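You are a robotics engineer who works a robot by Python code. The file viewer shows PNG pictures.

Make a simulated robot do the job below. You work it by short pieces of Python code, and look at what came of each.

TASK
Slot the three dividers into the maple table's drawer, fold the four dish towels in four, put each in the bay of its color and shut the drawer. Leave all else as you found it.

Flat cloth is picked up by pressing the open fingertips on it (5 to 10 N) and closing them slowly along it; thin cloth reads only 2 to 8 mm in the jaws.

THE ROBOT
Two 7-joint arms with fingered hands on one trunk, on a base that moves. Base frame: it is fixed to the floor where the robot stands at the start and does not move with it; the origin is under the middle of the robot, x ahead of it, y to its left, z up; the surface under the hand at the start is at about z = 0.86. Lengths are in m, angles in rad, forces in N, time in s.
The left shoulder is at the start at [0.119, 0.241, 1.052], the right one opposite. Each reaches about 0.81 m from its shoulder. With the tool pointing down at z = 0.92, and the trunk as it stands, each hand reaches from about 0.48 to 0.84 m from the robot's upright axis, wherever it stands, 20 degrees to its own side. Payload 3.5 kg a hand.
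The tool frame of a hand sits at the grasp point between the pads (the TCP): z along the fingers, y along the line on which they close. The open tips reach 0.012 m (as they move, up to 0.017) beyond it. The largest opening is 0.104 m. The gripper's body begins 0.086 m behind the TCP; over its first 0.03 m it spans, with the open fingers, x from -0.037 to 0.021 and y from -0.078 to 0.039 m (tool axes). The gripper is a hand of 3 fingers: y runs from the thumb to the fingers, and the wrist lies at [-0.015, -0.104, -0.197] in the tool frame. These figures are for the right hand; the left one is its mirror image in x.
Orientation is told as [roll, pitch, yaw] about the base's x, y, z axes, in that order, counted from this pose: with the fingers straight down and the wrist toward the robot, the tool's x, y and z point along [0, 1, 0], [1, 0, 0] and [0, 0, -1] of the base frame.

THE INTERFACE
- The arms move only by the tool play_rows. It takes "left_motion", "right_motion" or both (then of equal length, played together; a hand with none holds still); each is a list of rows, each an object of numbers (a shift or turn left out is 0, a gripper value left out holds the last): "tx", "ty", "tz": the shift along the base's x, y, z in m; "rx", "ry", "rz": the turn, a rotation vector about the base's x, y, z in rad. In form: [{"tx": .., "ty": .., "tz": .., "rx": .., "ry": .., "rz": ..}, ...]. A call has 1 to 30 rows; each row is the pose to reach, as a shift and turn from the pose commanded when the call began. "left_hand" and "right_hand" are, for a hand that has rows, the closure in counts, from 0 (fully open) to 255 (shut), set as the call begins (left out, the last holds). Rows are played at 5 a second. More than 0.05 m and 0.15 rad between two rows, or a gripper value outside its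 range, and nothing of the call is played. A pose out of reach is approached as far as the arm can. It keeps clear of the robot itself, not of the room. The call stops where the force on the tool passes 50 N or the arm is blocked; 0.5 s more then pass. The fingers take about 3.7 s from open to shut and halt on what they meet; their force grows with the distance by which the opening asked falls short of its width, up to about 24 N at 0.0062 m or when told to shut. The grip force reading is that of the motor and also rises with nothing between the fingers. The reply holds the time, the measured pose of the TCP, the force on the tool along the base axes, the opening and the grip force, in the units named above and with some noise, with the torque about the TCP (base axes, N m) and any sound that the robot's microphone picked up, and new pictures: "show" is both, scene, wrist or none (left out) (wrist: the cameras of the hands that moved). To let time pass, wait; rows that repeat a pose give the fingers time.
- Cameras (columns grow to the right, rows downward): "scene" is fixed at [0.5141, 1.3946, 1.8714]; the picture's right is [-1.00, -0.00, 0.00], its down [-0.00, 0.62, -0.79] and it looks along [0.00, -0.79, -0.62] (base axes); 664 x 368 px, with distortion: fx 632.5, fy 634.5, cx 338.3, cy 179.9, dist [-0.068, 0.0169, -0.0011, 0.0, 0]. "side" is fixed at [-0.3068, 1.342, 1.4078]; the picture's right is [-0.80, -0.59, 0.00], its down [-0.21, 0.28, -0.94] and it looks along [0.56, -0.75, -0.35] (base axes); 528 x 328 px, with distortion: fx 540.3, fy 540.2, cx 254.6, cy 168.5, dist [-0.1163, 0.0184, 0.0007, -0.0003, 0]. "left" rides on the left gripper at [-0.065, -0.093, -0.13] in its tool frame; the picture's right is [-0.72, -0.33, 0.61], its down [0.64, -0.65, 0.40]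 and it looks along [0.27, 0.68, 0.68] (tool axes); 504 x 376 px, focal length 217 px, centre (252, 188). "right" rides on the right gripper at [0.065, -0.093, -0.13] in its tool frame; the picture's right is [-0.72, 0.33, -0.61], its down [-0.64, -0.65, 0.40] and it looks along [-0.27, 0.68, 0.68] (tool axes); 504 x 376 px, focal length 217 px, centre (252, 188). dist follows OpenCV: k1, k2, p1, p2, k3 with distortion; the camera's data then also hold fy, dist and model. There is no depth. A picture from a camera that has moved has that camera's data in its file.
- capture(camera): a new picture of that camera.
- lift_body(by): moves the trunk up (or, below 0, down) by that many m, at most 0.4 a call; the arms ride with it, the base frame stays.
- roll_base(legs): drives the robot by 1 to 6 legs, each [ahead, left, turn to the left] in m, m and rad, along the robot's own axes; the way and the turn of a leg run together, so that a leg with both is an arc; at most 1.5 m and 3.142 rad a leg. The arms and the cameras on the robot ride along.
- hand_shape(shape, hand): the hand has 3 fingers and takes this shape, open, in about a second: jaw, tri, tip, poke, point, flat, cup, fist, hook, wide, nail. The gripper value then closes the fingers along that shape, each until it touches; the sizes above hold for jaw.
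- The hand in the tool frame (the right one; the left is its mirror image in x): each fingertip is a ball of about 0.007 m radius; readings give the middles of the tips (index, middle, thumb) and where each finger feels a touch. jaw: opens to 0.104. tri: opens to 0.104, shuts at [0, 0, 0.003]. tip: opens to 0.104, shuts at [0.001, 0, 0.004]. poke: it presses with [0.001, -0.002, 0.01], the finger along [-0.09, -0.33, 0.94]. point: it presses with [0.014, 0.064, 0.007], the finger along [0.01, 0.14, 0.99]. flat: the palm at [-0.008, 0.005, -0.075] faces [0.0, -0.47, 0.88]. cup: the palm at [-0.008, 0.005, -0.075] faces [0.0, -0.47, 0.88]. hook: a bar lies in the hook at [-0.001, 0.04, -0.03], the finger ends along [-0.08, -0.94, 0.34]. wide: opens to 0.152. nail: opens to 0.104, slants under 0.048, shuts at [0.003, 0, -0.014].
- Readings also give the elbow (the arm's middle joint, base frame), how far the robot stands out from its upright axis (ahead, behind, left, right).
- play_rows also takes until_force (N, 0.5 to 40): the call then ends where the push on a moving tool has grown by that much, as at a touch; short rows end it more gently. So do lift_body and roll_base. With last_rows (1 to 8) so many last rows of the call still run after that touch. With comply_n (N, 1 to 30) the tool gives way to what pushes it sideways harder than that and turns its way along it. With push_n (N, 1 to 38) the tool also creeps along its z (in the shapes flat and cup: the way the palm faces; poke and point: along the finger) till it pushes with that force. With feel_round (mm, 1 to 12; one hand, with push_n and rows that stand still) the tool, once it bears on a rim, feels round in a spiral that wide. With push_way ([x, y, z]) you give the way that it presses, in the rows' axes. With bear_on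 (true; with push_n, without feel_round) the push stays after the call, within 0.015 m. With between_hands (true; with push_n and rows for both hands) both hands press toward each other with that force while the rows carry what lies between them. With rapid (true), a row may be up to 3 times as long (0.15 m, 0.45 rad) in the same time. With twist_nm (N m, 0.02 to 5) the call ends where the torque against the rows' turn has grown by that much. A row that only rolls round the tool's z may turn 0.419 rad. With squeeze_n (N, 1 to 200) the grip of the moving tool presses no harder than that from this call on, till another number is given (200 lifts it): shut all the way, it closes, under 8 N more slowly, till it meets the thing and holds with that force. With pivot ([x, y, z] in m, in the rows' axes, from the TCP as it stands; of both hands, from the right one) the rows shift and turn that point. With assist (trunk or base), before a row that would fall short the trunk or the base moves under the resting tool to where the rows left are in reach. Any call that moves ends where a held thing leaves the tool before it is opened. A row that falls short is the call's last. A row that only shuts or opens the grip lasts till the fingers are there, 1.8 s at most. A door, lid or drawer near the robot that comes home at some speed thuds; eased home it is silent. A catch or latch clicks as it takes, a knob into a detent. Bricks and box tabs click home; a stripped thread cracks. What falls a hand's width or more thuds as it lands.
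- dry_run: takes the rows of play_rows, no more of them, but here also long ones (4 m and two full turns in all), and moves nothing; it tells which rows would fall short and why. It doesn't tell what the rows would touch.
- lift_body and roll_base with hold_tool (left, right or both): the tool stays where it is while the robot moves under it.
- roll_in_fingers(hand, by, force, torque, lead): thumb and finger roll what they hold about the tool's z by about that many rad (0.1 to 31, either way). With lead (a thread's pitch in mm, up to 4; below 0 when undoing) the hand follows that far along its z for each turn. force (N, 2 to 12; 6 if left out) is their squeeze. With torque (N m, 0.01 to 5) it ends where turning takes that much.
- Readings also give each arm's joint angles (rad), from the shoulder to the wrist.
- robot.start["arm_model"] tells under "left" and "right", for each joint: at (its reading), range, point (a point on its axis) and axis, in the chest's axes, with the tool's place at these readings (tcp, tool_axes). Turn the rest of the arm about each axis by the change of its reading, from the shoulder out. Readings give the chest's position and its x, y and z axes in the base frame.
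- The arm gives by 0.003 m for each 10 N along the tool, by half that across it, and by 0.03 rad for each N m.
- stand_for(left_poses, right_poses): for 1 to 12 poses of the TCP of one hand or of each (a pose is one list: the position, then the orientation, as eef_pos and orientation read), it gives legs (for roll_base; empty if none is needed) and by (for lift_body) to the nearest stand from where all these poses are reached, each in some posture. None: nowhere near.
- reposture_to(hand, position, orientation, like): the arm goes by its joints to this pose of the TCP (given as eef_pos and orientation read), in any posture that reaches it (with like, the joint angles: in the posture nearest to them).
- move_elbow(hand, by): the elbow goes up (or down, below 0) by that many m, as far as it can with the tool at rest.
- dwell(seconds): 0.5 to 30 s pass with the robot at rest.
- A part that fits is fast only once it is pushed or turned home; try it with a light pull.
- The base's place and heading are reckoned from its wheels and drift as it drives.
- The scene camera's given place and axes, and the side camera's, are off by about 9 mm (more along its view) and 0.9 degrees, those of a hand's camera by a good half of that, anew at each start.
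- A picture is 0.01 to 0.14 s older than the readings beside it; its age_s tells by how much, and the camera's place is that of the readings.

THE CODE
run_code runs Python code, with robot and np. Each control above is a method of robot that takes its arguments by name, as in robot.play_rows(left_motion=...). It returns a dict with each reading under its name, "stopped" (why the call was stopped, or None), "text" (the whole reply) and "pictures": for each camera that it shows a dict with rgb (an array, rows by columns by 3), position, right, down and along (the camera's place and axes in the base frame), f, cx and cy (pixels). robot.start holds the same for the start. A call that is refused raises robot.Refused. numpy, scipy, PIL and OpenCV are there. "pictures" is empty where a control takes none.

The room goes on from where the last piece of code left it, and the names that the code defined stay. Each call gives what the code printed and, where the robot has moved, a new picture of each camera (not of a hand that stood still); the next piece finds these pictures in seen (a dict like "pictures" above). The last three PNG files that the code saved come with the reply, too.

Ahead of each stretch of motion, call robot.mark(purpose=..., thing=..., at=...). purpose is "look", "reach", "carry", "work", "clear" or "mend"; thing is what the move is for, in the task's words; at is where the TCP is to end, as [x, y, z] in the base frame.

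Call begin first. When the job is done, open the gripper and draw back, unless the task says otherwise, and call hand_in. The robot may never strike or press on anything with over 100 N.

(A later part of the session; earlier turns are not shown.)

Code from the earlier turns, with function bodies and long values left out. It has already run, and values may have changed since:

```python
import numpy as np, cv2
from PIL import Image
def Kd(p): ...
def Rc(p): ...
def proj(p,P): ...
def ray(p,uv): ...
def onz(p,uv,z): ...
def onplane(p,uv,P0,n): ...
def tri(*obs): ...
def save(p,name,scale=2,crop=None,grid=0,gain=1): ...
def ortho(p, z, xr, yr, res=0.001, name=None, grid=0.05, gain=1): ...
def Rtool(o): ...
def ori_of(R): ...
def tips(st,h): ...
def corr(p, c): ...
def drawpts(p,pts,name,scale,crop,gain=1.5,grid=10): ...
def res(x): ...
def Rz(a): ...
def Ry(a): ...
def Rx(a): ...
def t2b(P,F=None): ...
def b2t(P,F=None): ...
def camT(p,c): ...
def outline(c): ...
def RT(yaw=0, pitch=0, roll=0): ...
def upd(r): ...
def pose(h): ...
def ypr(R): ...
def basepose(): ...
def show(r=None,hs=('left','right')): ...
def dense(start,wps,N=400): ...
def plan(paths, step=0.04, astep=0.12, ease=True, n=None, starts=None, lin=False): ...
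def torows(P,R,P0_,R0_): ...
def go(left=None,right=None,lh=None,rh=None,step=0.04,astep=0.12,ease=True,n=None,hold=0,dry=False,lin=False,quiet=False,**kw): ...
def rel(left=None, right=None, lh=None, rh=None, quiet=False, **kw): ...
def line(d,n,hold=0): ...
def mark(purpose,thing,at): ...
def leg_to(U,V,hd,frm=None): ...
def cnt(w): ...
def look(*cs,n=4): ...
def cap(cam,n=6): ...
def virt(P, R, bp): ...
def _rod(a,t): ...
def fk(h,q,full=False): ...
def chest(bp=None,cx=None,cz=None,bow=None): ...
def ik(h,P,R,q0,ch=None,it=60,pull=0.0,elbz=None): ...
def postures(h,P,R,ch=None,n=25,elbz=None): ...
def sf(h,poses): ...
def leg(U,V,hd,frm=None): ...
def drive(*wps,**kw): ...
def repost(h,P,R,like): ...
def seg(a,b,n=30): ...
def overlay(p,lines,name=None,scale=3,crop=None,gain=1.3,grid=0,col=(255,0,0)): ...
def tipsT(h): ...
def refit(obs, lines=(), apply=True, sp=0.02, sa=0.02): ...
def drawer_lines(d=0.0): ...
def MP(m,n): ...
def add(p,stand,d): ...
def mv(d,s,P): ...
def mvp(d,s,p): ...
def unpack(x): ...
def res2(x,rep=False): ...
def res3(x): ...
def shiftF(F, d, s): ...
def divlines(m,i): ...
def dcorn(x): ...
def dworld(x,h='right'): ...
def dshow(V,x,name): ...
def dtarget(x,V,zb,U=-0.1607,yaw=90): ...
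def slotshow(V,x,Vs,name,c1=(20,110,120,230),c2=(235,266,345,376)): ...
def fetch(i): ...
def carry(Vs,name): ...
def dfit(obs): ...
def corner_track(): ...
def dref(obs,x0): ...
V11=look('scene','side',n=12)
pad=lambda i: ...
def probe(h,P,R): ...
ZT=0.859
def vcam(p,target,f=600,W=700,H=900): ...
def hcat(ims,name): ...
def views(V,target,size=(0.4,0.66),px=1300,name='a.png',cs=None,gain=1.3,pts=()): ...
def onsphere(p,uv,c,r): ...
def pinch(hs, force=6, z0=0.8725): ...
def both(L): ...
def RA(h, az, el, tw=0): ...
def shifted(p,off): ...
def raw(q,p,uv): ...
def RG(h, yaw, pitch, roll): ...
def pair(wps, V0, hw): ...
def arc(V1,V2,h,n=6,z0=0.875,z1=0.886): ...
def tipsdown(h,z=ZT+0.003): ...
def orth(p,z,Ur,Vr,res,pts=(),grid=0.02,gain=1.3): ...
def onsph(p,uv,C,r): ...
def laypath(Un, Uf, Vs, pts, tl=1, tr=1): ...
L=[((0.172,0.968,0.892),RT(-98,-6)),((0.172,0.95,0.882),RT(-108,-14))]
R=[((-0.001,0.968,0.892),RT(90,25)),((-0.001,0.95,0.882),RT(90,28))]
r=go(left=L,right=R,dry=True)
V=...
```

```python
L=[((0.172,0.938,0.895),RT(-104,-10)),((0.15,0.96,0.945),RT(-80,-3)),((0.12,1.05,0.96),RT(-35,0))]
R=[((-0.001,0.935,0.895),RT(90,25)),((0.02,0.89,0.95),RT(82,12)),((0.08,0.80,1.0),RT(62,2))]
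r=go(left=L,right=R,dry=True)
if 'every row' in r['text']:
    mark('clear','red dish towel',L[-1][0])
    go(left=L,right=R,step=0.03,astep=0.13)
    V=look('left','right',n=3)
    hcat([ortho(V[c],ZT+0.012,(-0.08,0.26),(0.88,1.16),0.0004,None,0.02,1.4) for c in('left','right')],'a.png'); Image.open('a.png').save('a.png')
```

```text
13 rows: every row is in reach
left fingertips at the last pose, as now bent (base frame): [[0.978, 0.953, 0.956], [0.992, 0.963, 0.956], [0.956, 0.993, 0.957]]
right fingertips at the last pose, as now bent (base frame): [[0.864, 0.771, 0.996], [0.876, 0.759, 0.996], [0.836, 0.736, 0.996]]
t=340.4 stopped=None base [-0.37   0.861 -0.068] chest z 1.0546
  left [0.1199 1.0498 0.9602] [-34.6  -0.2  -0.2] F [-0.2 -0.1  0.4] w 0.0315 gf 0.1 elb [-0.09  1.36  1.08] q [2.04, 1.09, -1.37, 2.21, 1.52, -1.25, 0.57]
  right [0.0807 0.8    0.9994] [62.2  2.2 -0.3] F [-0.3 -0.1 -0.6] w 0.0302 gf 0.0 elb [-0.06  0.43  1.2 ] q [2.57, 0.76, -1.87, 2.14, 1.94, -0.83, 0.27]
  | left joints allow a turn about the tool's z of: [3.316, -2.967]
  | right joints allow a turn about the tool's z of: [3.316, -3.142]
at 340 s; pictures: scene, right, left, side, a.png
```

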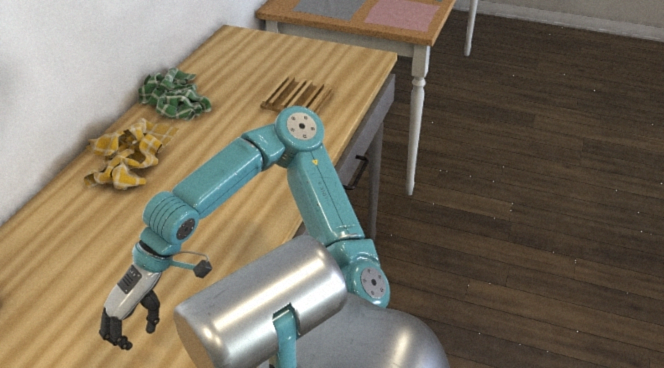

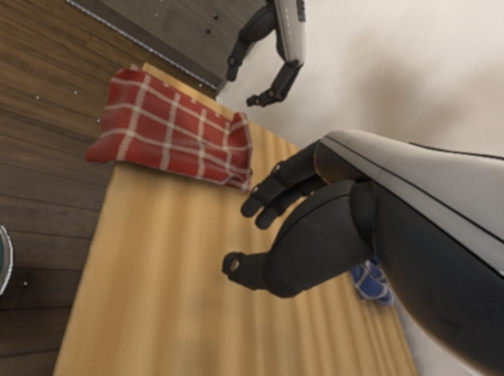

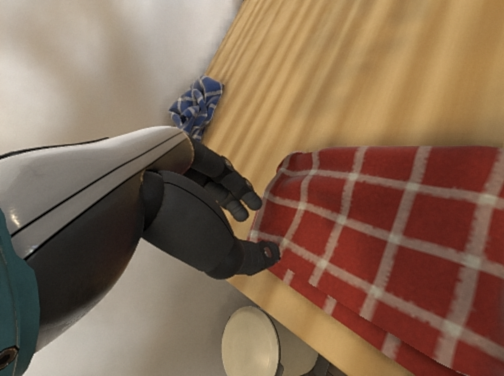

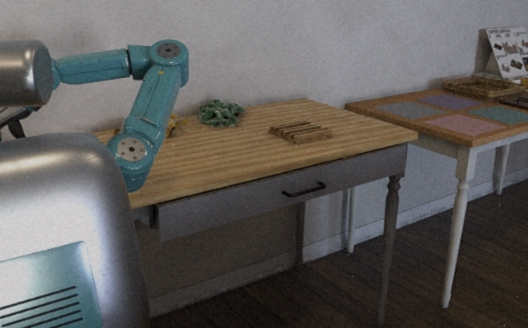

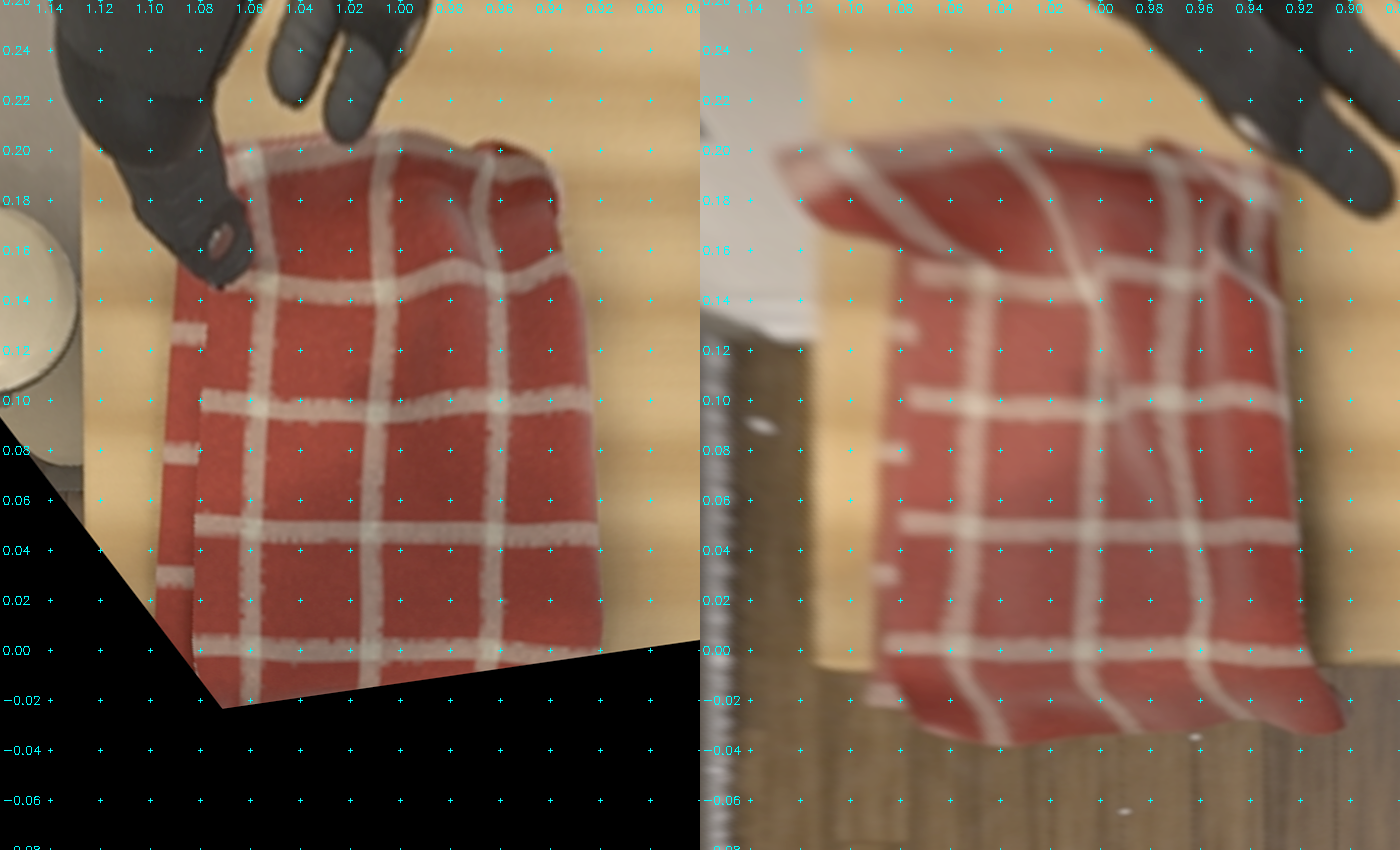

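```python
Q=views(V,(0.17,1.03,0.88),size=(0.24,0.16),px=3500,name='a.png',gain=1.5); Image.open('a.png').save('a.png')
def ortho_uv(p,U,Vv,z): return proj(p,np.array([U,Vv,z]))
z=ZT+0.012
for a,b in[((0.194,1.059),(0.197,1.108)),((0.203,1.005),(0.202,1.037)),((0.193,0.965),(0.192,0.972)),((0.148,1.054),(0.15,1.05))]:
    print(tri((V['left'],ortho_uv(V['left'],*a,z)),(V['right'],ortho_uv(V['right'],*b,z))))
```

```text
(array([0.1663, 1.0581, 0.905 ]), [1.1, 0.6])
(array([0.1817, 1.0102, 0.8944]), [0.1, 0.1])
(array([0.1878, 0.9673, 0.8765]), [0.3, 0.2])
(array([0.1515, 1.054 , 0.8673]), [0.8, 0.5])
at 340 s; pictures: a.png
```

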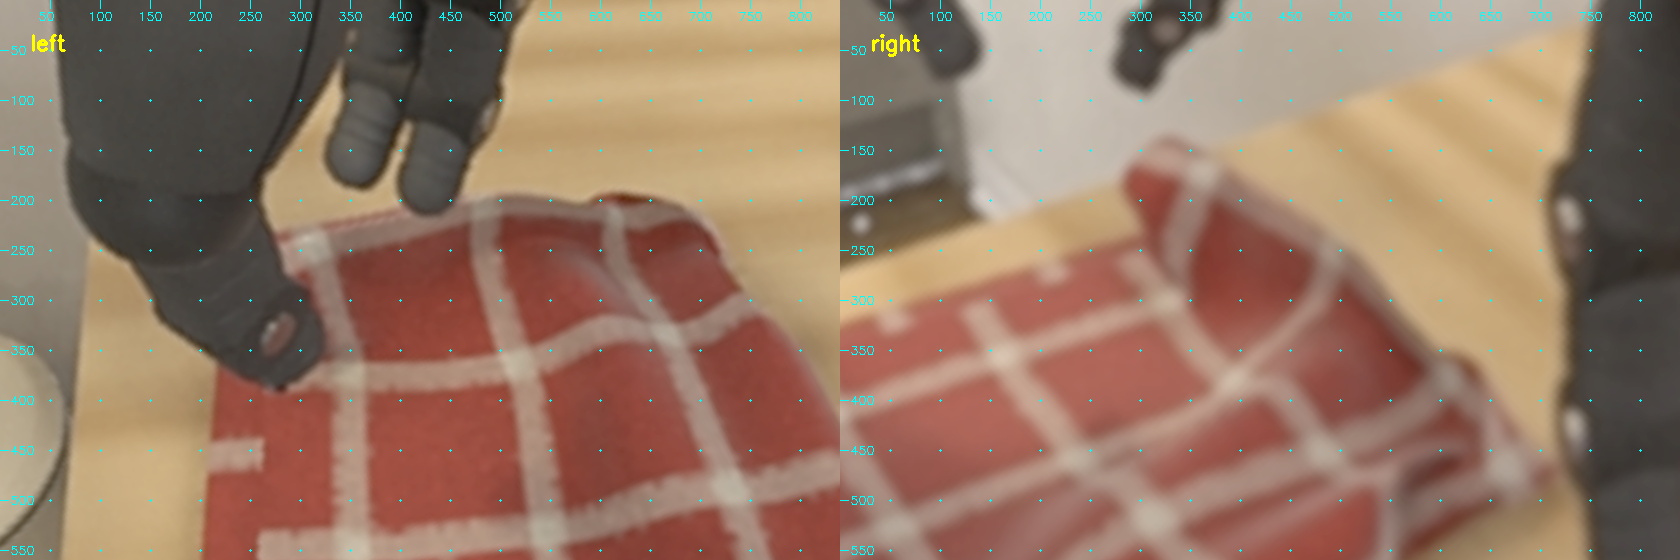

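```python
mark('work','red dish towel',(0.172,1.05,0.879))
go(left=[((0.112,1.052,0.915),RT(-25,0)),((0.14,1.052,0.898),RT(-18,0)),((0.163,1.052,0.886),RT(-15,0)),((0.17,1.052,0.879),RT(-15,0))],step=0.02,astep=0.1)
mark('reach','blue dish towel',(0.40,0.98,1.0))
L=[((0.178,1.052,0.91),RT(-15,0)),((0.25,1.03,0.98),RT(-15,5)),((0.38,1.0,1.03),RT(-12,8))]
R=[((0.13,0.79,1.01),RT(55,2)),((0.23,0.77,1.02),RT(42,4)),((0.37,0.74,1.03),RT(25,8))]
r=go(left=L,right=R,dry=True)
V=look('left','right',n=1)
hcat([ortho(V[c],ZT+0.012,(-0.08,0.26),(0.88,1.16),0.0005,None,0.02,1.4) for c in('left','right')],'a.png'); Image.open('a.png').save('a.png')
```

```text
t=342.2 stopped=None base [-0.37   0.861 -0.068] chest z 1.0541
  left [0.1698 1.0521 0.879 ] [-15.4  -0.1   0.1] F [-1.1  0.8  1.3] w 0.0315 gf 0.1 elb [-0.06  1.34  1.06] q [1.89, 0.99, -1.52, 2.16, 1.12, -1.24, 0.97]
  | left joints allow a turn about the tool's z of: [3.491, -2.269]
9 rows: every row is in reach
left fingertips at the last pose, as now bent (base frame): [[1.216, 0.828, 1.029], [1.225, 0.842, 1.03], [1.181, 0.855, 1.024]]
right fingertips at the last pose, as now bent (base frame): [[1.128, 0.609, 1.029], [1.131, 0.593, 1.029], [1.085, 0.599, 1.024]]
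at 342 s; pictures: scene, left, side, a.png
```

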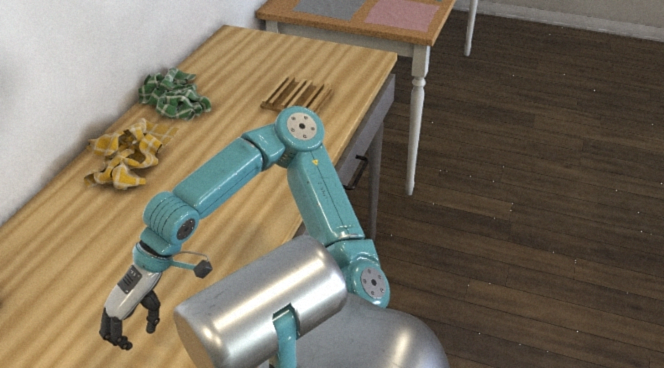

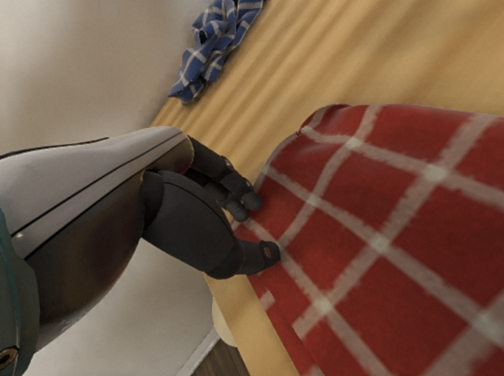

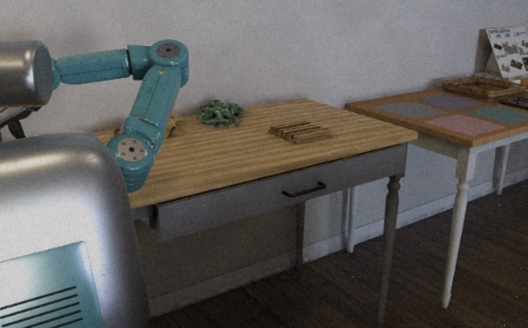

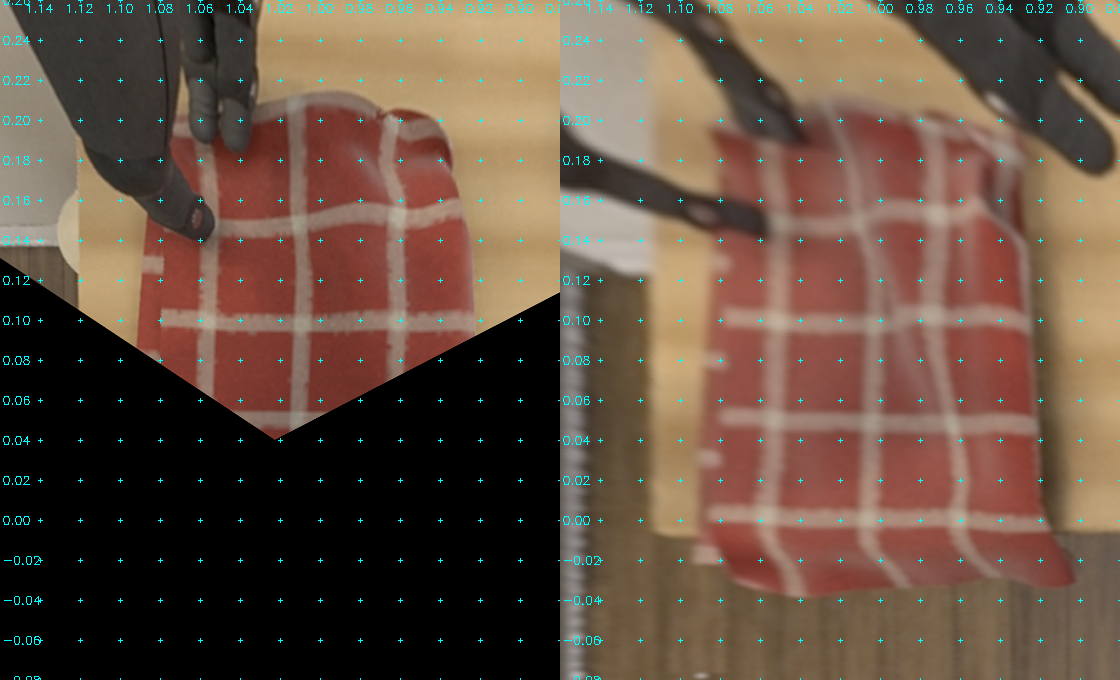

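```python
go(left=L[:1],step=0.025,quiet=True)
Va=look('left','right',n=1)
go(left=L[1:],right=R[1:],step=0.04)
VB=look('left','right',n=5)
im0=ortho(Va['right'],ZT+0.012,(-0.08,0.26),(0.88,1.16),0.0006,None,0.02,1.4)
Image.fromarray(im0).save('b.png')
hcat([ortho(VB[c],ZT+0.012,(0.40,0.68),(0.70,1.10),0.00045,None,0.02,1.6) for c in('left','right')],'a.png'); Image.open('a.png').save('a.png')
```

```text
t=345.6 stopped=None base [-0.37   0.861 -0.068] chest z 1.053
  left [0.3796 1.0008 1.0302] [-12.    7.9  -0.1] F [-0.1  0.5  0.1] w 0.0307 gf 0.1 elb [0.03 1.19 1.12] q [2.08, 0.37, -1.38, 1.03, 1.27, -1.2, 0.48]
  right [0.3696 0.7403 1.0302] [24.9  7.7  0.3] F [ 0.8 -0.9 -0.7] w 0.0302 gf 0.1 elb [0.02 0.54 1.18] q [2.35, 0.37, -1.95, 1.03, 1.92, -0.88, 0.2]
  | left joints allow a turn about the tool's z of: [0.698, -1.047]
  | right joints allow a turn about the tool's z of: [1.396, -0.524]
at 346 s; pictures: scene, right, left, side, b.png, a.png
```

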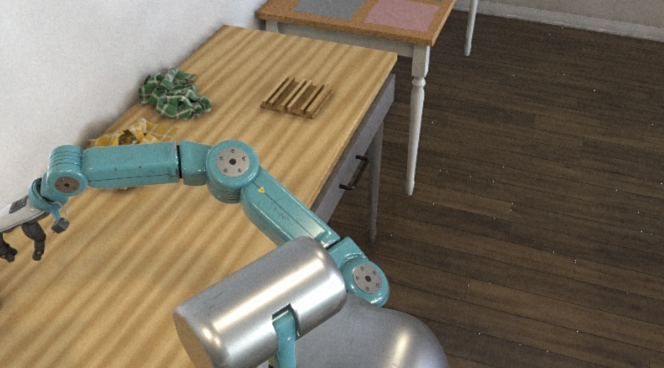

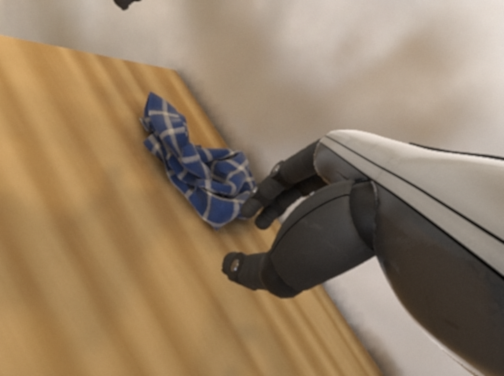

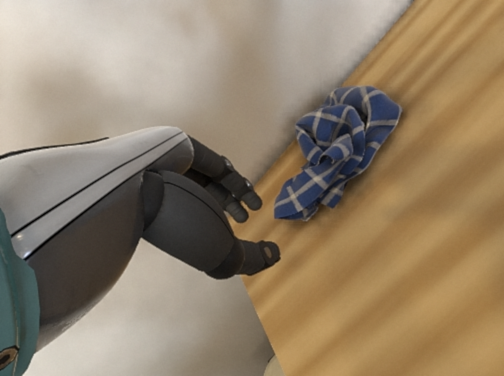

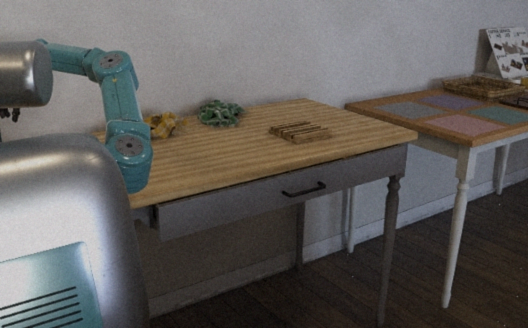

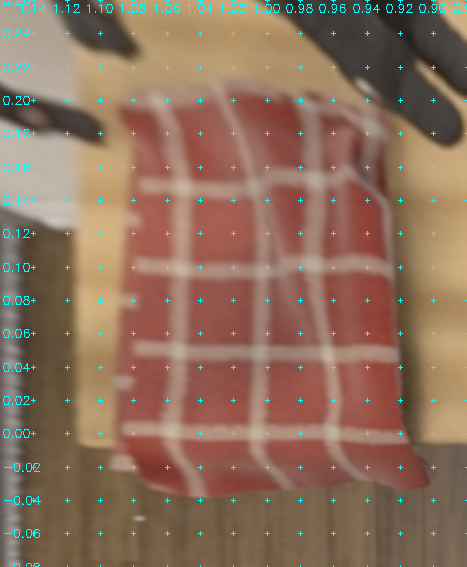

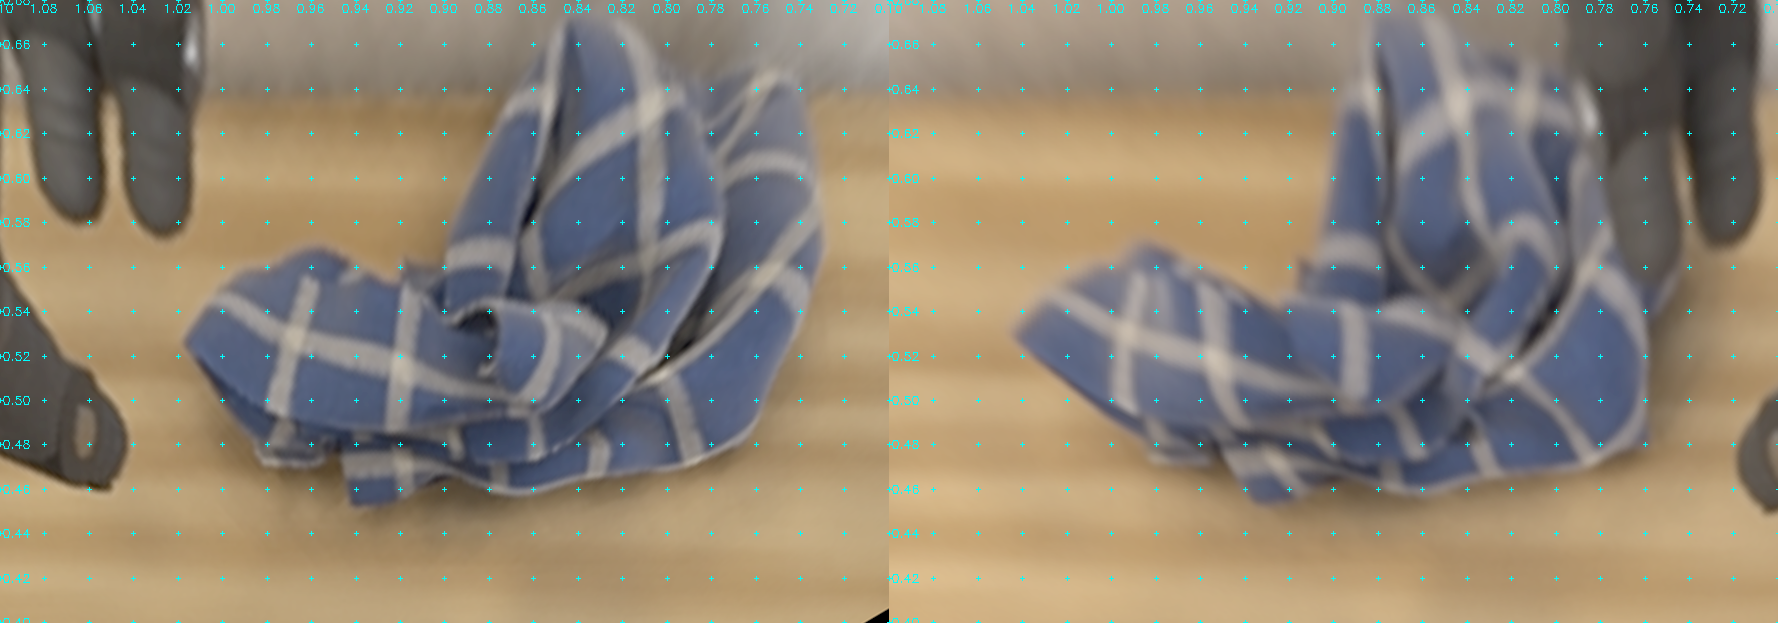

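```python
def big(name):
    Image.open(name).save(name)
QB=views(VB,(0.49,0.94,0.875),size=(0.2,0.13),px=4500,name='a.png',gain=1.8)
QB2=views(VB,(0.54,0.86,0.885),size=(0.32,0.22),px=2800,name='b.png',gain=1.8)
```

```text
at 346 s; pictures: a.png, b.png
```

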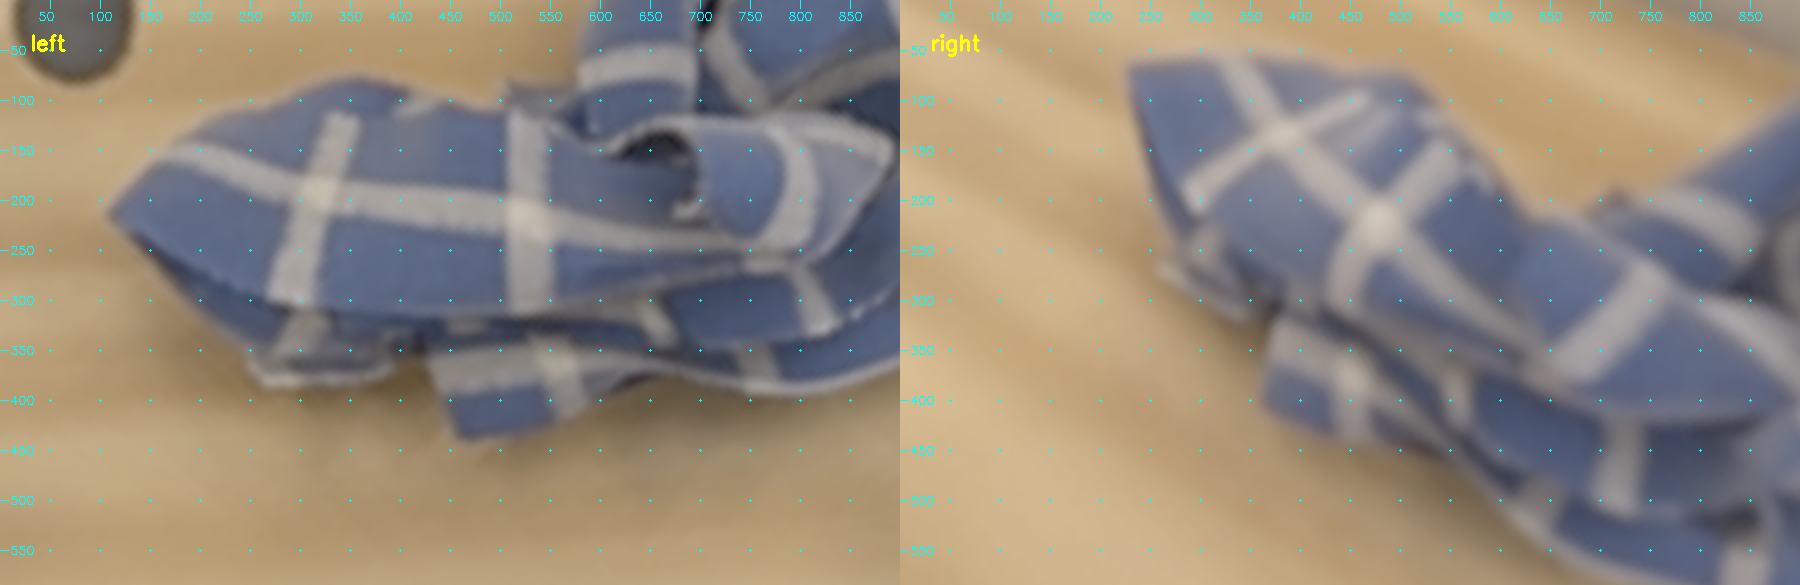

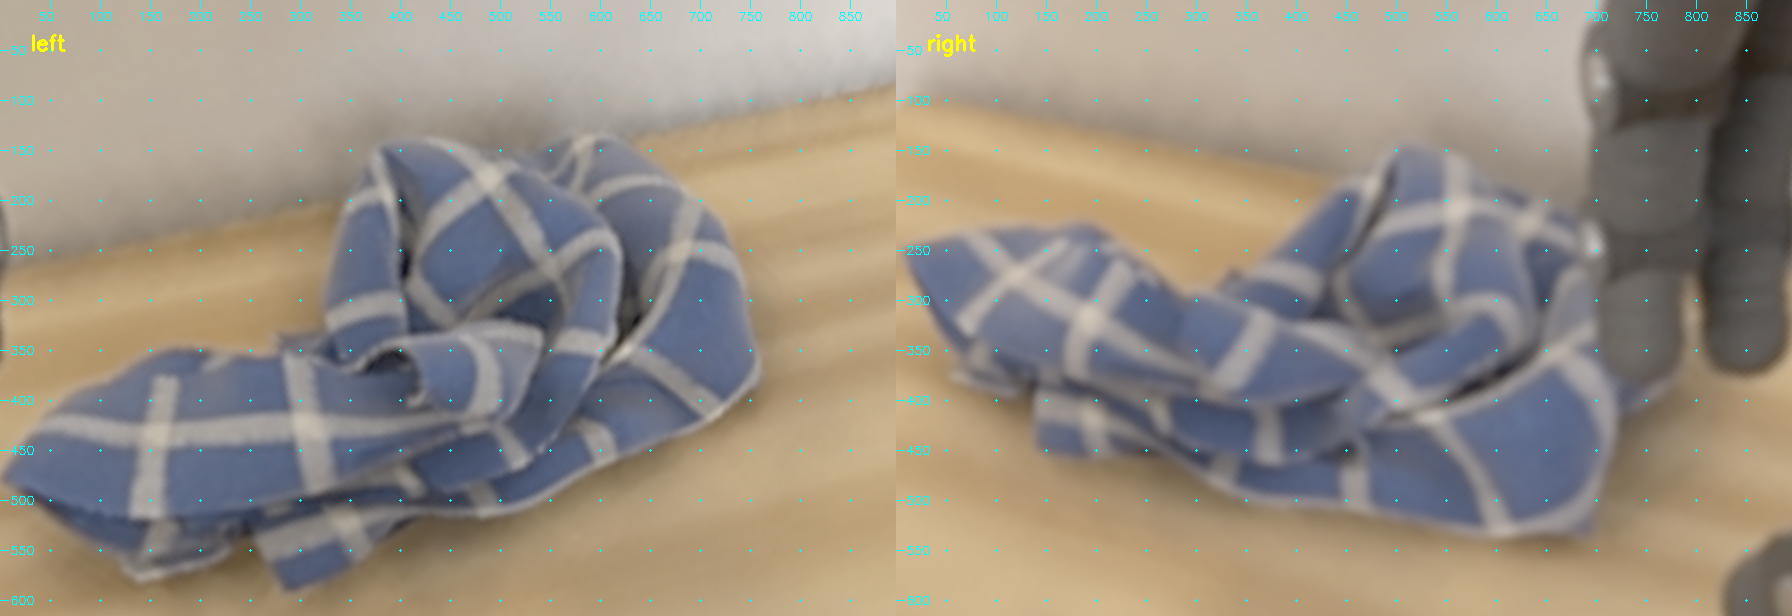

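```python
for n,a,b in[('tip',(110,215),(227,66)),('s1edge',(285,300),(290,200)),('x1',(322,192),(385,135)),('x2',(530,218),(480,220)),('s2edge',(530,312),(445,310)),('long end',(165,155),(325,60)),('c1',(460,440),(362,405)),('c1x',(555,360),(452,385)),('c1b',(430,350),(378,320)),('c2',(258,378),(260,268)),('c2b',(395,372),(345,320)),('curl',(680,212),(575,215))]:
    X,e=tri((QB['left'],a),(QB['right'],b)); print(n,X.round(3),e)
print(type(V11),list(V11))
Vs_={'scene':V11['scene'],'side':V11['side'],'left':Va['left']}
Qs=views(Vs_,(0.52,0.92,0.88),size=(0.3,0.2),px=2200,name='a.png',gain=1.8)
```

```text
tip [0.496 1.011 0.902] [2.9, 2.6]
s1edge [0.478 0.976 0.891] [1.5, 1.4]
x1 [0.5   0.966 0.9  ] [2.2, 2.1]
x2 [0.48  0.925 0.909] [3.8, 3.8]
s2edge [0.469 0.926 0.892] [2.9, 2.9]
long end [0.519 1.001 0.896] [1.4, 1.3]
c1 [0.46  0.941 0.862] [2.9, 2.9]
c1x [0.466 0.92  0.878] [3.0, 3.0]
c1b [0.473 0.946 0.876] [1.7, 1.7]
c2 [0.474 0.983 0.87 ] [0.4, 0.4]
c2b [0.47  0.954 0.873] [0.1, 0.1]
curl [0.469 0.898 0.925] [27.9, 28.8]
<class 'dict'> ['scene', 'side']
at 346 s; pictures: a.png
```

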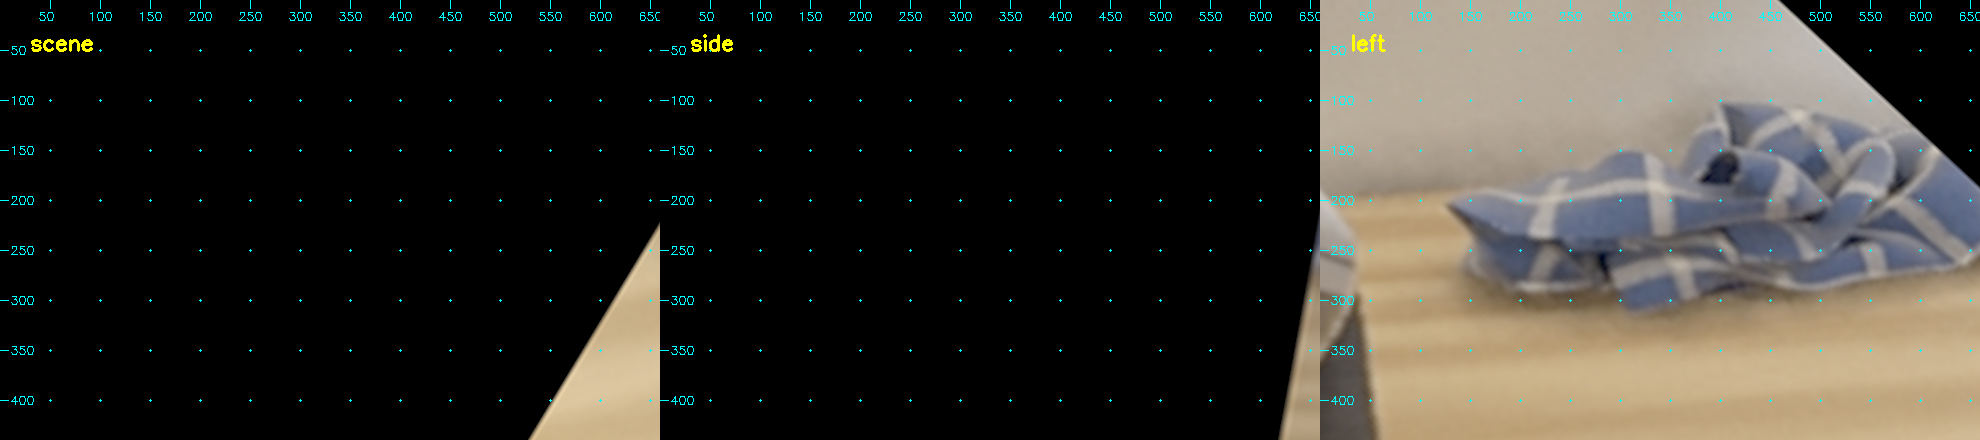

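```python
Rg=RT(-25,50); hd=np.array([np.cos(np.radians(-25)),np.sin(np.radians(-25)),0])
G=np.array([0.507,0.986,0.909])
r=go(left=[(G-hd*0.10+[0,0,0.05],RT(-21,36)),(G-hd*0.055+[0,0,0.005],Rg),(G,Rg)],dry=True)
if 'every row' in r['text']:
    mark('reach','blue dish towel',G)
    go(left=[(G-hd*0.10+[0,0,0.05],RT(-21,36)),(G-hd*0.055+[0,0,0.005],Rg)],lh=cnt(0.03),step=0.03)
    V=look('left','right',n=4)
    Q=views(V,(0.495,0.985,0.89),size=(0.16,0.12),px=5500,name='a.png',gain=1.8,pts=[(0.496,1.011,0.902),(0.478,0.976,0.891)]+list(tipsT('left')))
```

```text
9 rows: every row is in reach
left fingertips at the last pose, as now bent (base frame): [[1.324, 0.773, 0.924], [1.336, 0.787, 0.924], [1.307, 0.798, 0.89]]
t=347.8 stopped=None base [-0.37   0.861 -0.068] chest z 1.0542
  left [0.4576 1.0082 0.9135] [-24.6  50.3  -0.1] F [-0.4 -0.3 -0.5] w 0.0307 gf 0.0 elb [0.01 1.23 0.96] q [1.48, 0.52, -1.15, 1.12, 0.43, -0.13, 0.75]
  | left joints allow a turn about the tool's z of: [0.873, -2.269]
at 348 s; pictures: scene, left, side, a.png
```

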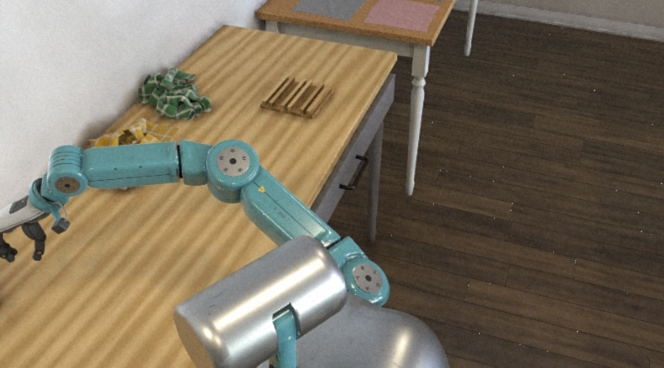

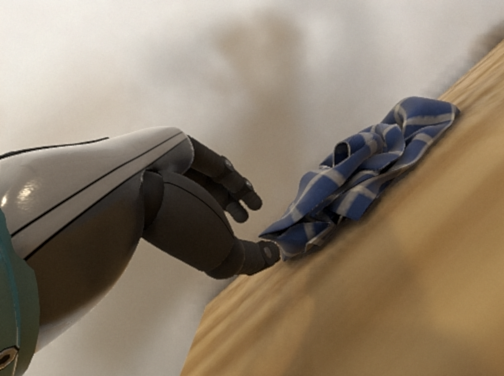

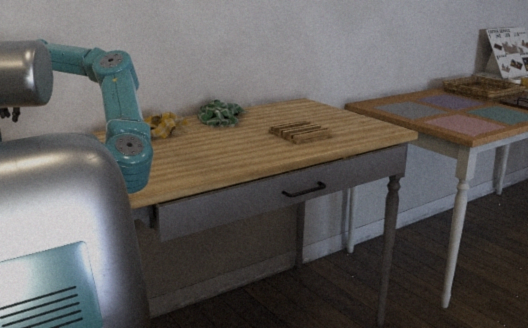

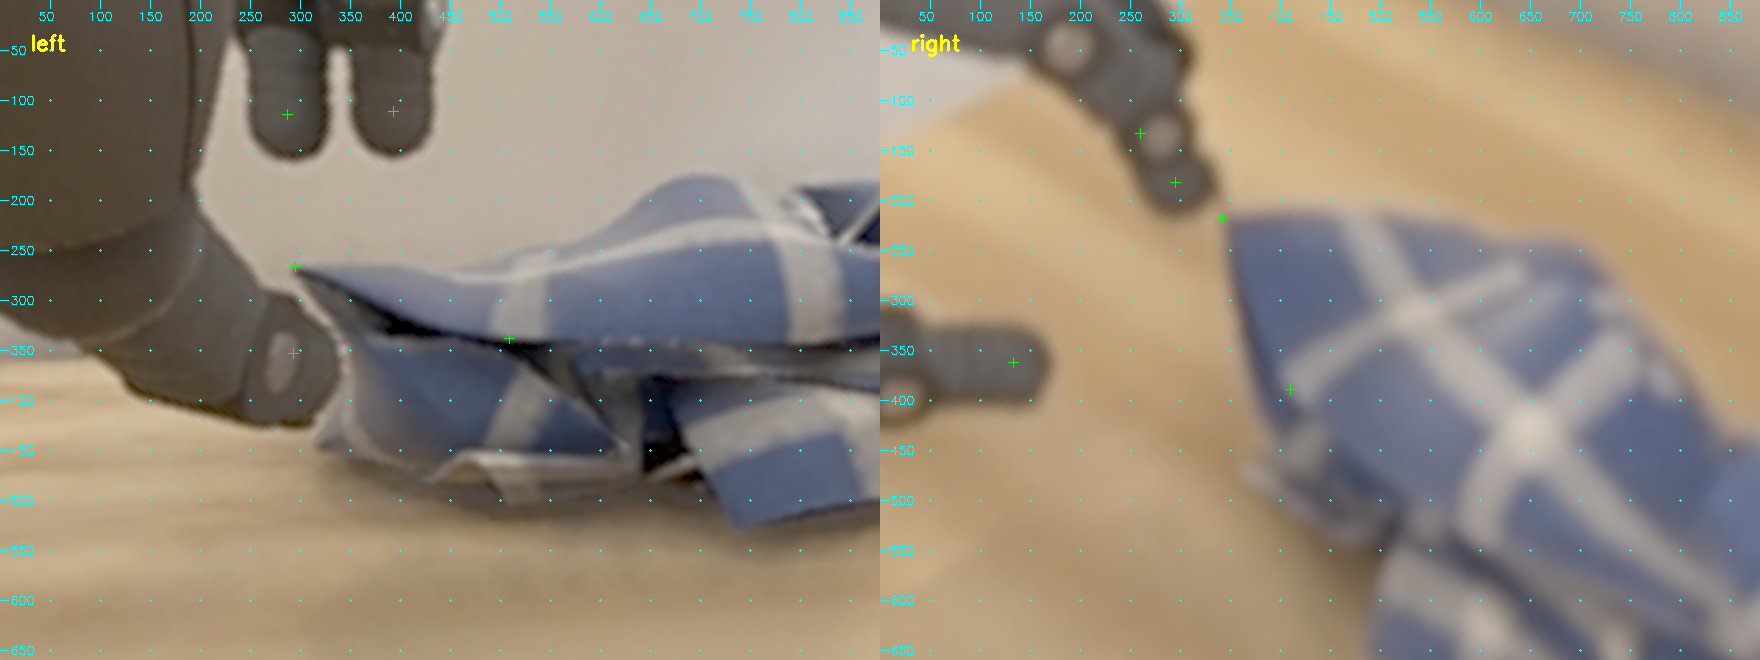

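```python
G=np.array([0.509,0.986,0.909])
go(left=[(G-hd*0.03,Rg),(G,Rg)],step=0.018)
V=look('left','right',n=1)
Q=views(V,(0.495,0.985,0.895),size=(0.16,0.12),px=5500,name='a.png',gain=1.8,pts=list(tipsT('left')))
```

```text
t=349.2 stopped=None base [-0.37   0.861 -0.068] chest z 1.0541
  left [0.5089 0.986  0.9095] [-25.1  50.3  -0.2] F [-0.5 -0.1 -0.5] w 0.0307 gf 0.2 elb [0.05 1.15 1.  ] q [1.69, 0.24, -1.56, 0.53, 0.56, 0.18, 0.93]
  | left joints allow a turn about the tool's z of: [0.0, 0.0]
at 349 s; pictures: scene, left, side, a.png
```

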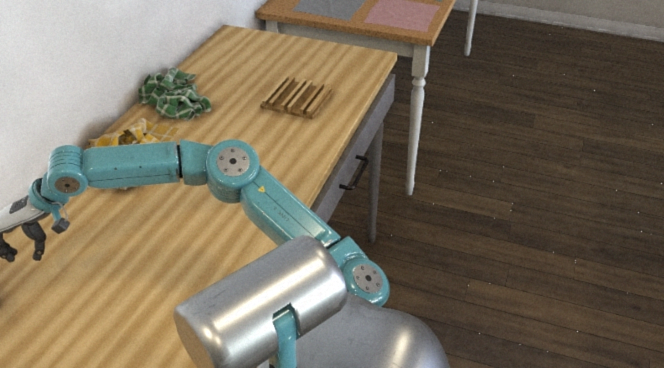

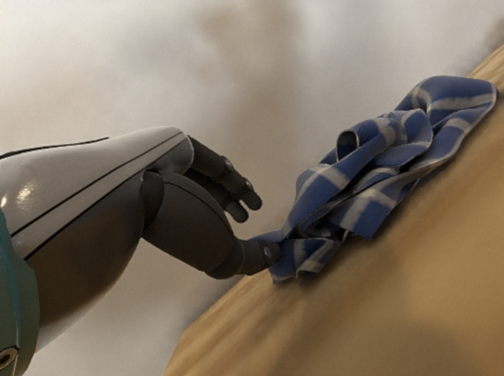

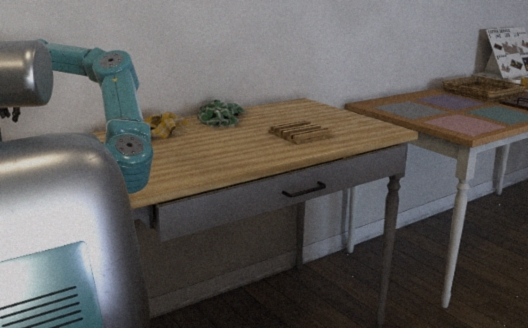

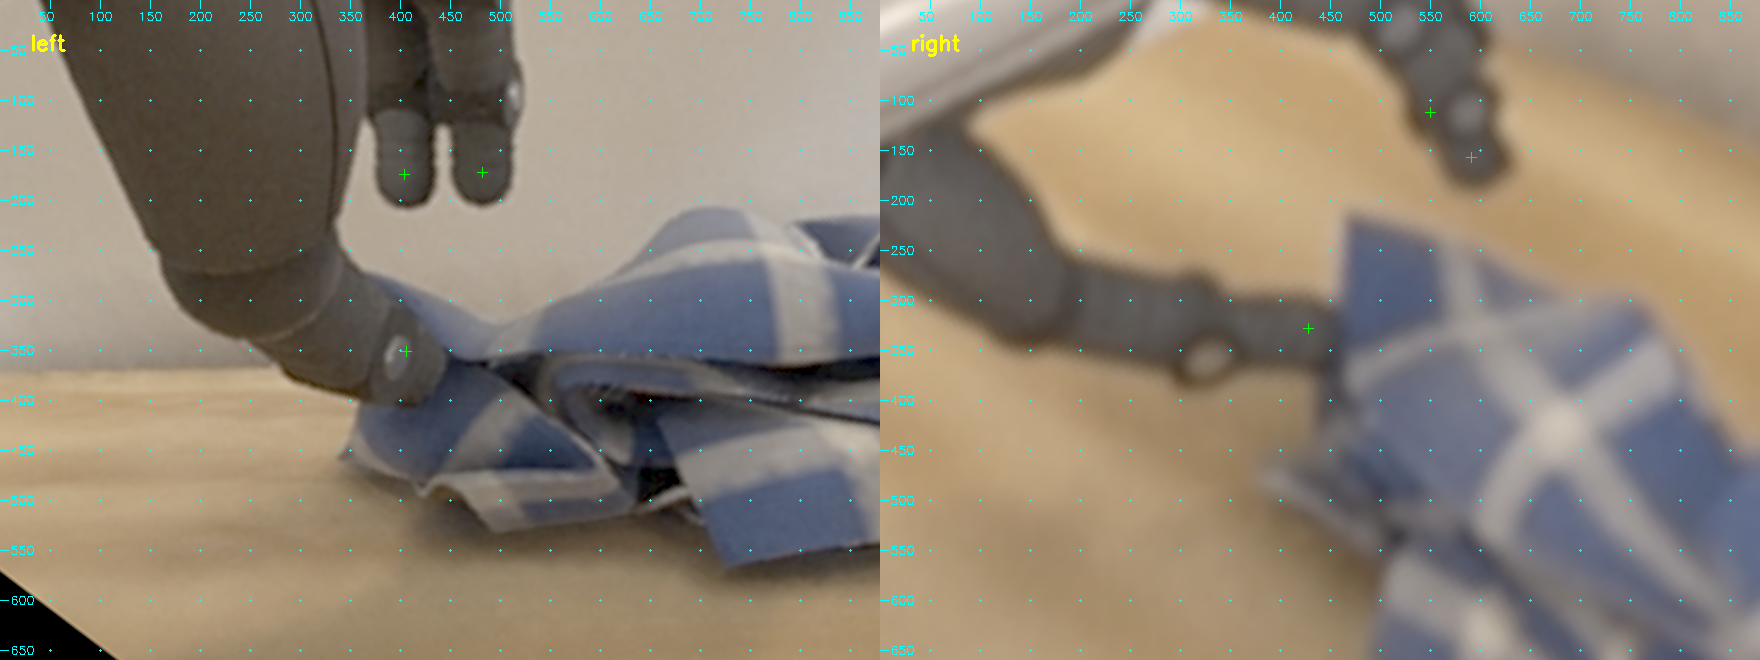

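```python
V=look('left','right',n=5)
Q=views(V,(0.505,0.985,0.895),size=(0.10,0.08),px=9000,name='a.png',gain=1.9,pts=list(tipsT('left')))
print(tipsT('left'))
```

```text
[[0.5226 0.9739 0.9243]
 [0.5297 0.9899 0.9239]
 [0.498  0.9911 0.8908]]
at 349 s; pictures: a.png
```

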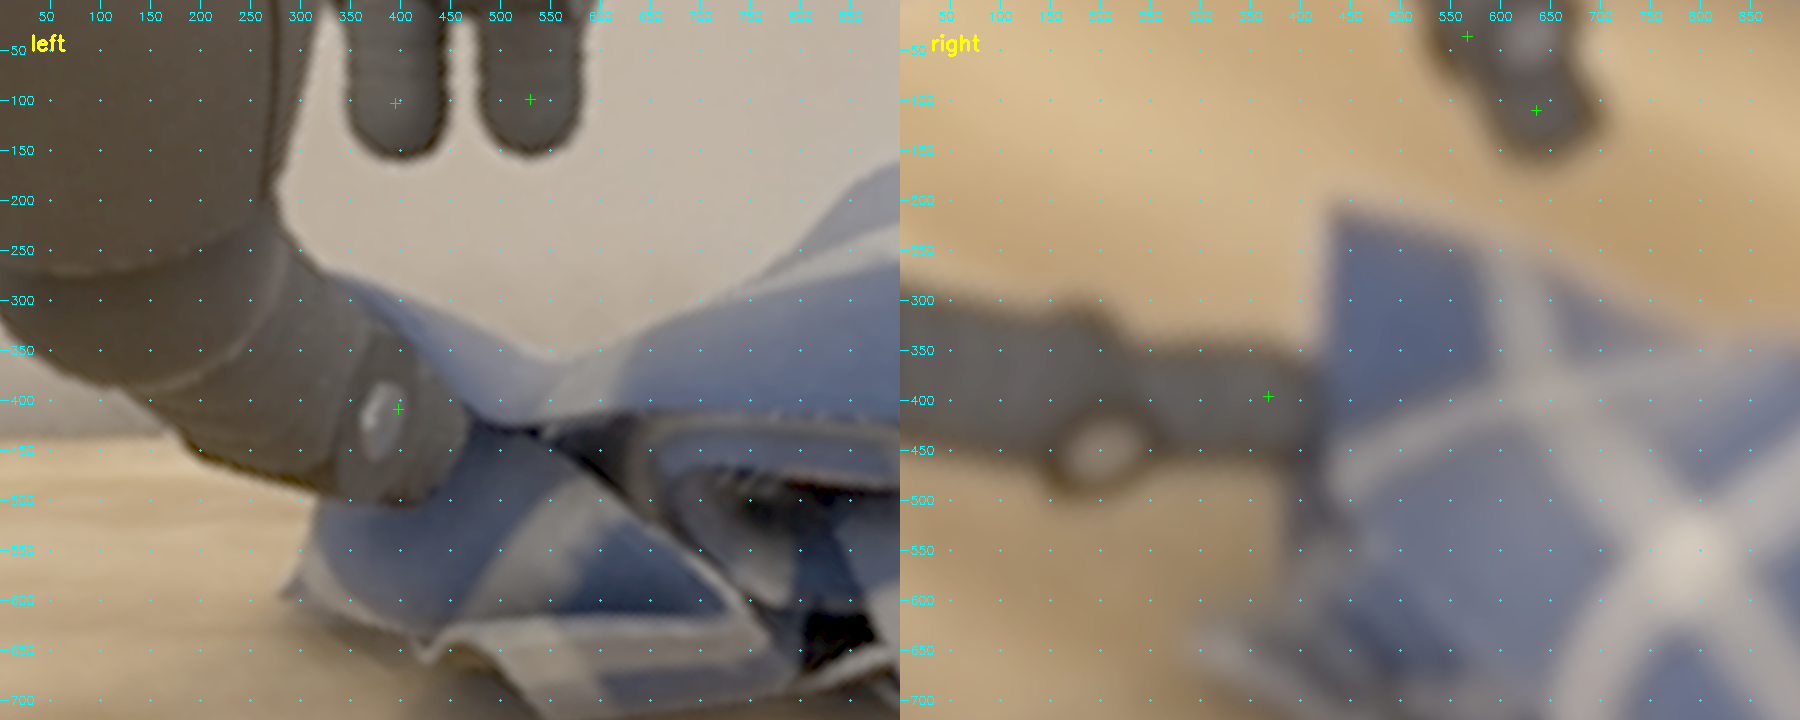

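```python
print(tri((Q['left'],(300,265)),(Q['right'],(430,205))))
xd=np.array([0.423,0.906,0])
G2=G+xd*0.008+hd*0.012+[0,0,0.003]
r=go(left=[(G+xd*0.007+hd*0.002+[0,0,0.003],Rg),(G2,Rg)],dry=True)
if 'every row' in r['text']:
    go(left=[(G+xd*0.007+hd*0.002+[0,0,0.003],Rg),(G2,Rg)],step=0.01)
    V=look('left','right',n=2)
    Q=views(V,(0.51,0.985,0.90),size=(0.10,0.08),px=9000,name='a.png',gain=1.9,pts=list(tipsT('left')))
```

```text
(array([0.518 , 1.0008, 0.9037]), [11.6, 11.9])
1 rows: left hand would fall short: row 1 (row 1: the arm is stretched; short by 0.006 m and 0.0 rad; the last pose is in reach with the trunk moved by -0.1 m; with assist the robot looks for a place from which the rows are in reach)
left fingertips at the last pose, as now bent (base frame): [[1.34, 0.771, 0.926], [1.353, 0.784, 0.926], [1.323, 0.796, 0.893]]
at 349 s; pictures: scene, side
```

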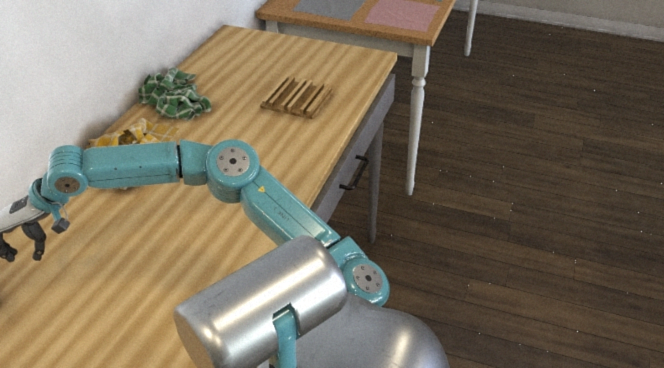

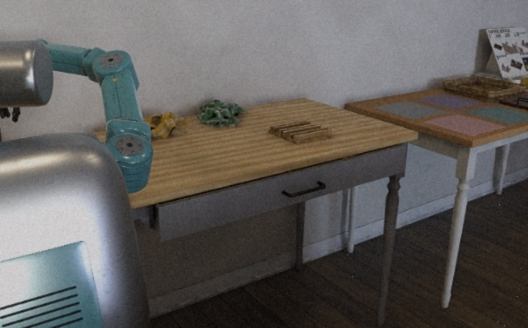

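```python
th=np.array([0,-0.0225,0.002]); Rg2=RT(-12,50)
T2=G2+Rg@th; T1=G+xd*0.007+hd*0.002+[0,0,0.003]+Rg@th; Rm=RT(-19,50)
W=[(T1-Rm@th,Rm),(T2-Rg2@th,Rg2)]
r=go(left=W,dry=True,step=0.01,astep=0.08)
if 'every row' in r['text']:
    go(left=W,step=0.01,astep=0.08)
    V=look('left','right',n=2)
    Q=views(V,(0.51,0.985,0.90),size=(0.10,0.08),px=9000,name='a.png',gain=1.9,pts=list(tipsT('left')))
```

```text
4 rows: every row is in reach
left fingertips at the last pose, as now bent (base frame): [[1.345, 0.776, 0.926], [1.354, 0.791, 0.926], [1.323, 0.796, 0.893]]
t=350.3 stopped=None base [-0.37   0.861 -0.068] chest z 1.0542
  left [0.5241 0.9915 0.9119] [-12.2  49.7  -0. ] F [ 0.1 -0.7  0. ] w 0.0307 gf 0.1 elb [0.04 1.11 0.96] q [1.5, 0.1, -0.75, 0.58, 0.17, -0.15, 0.56]
  | left joints allow a turn about the tool's z of: [0.0, -0.873]
at 350 s; pictures: scene, left, side, a.png
```

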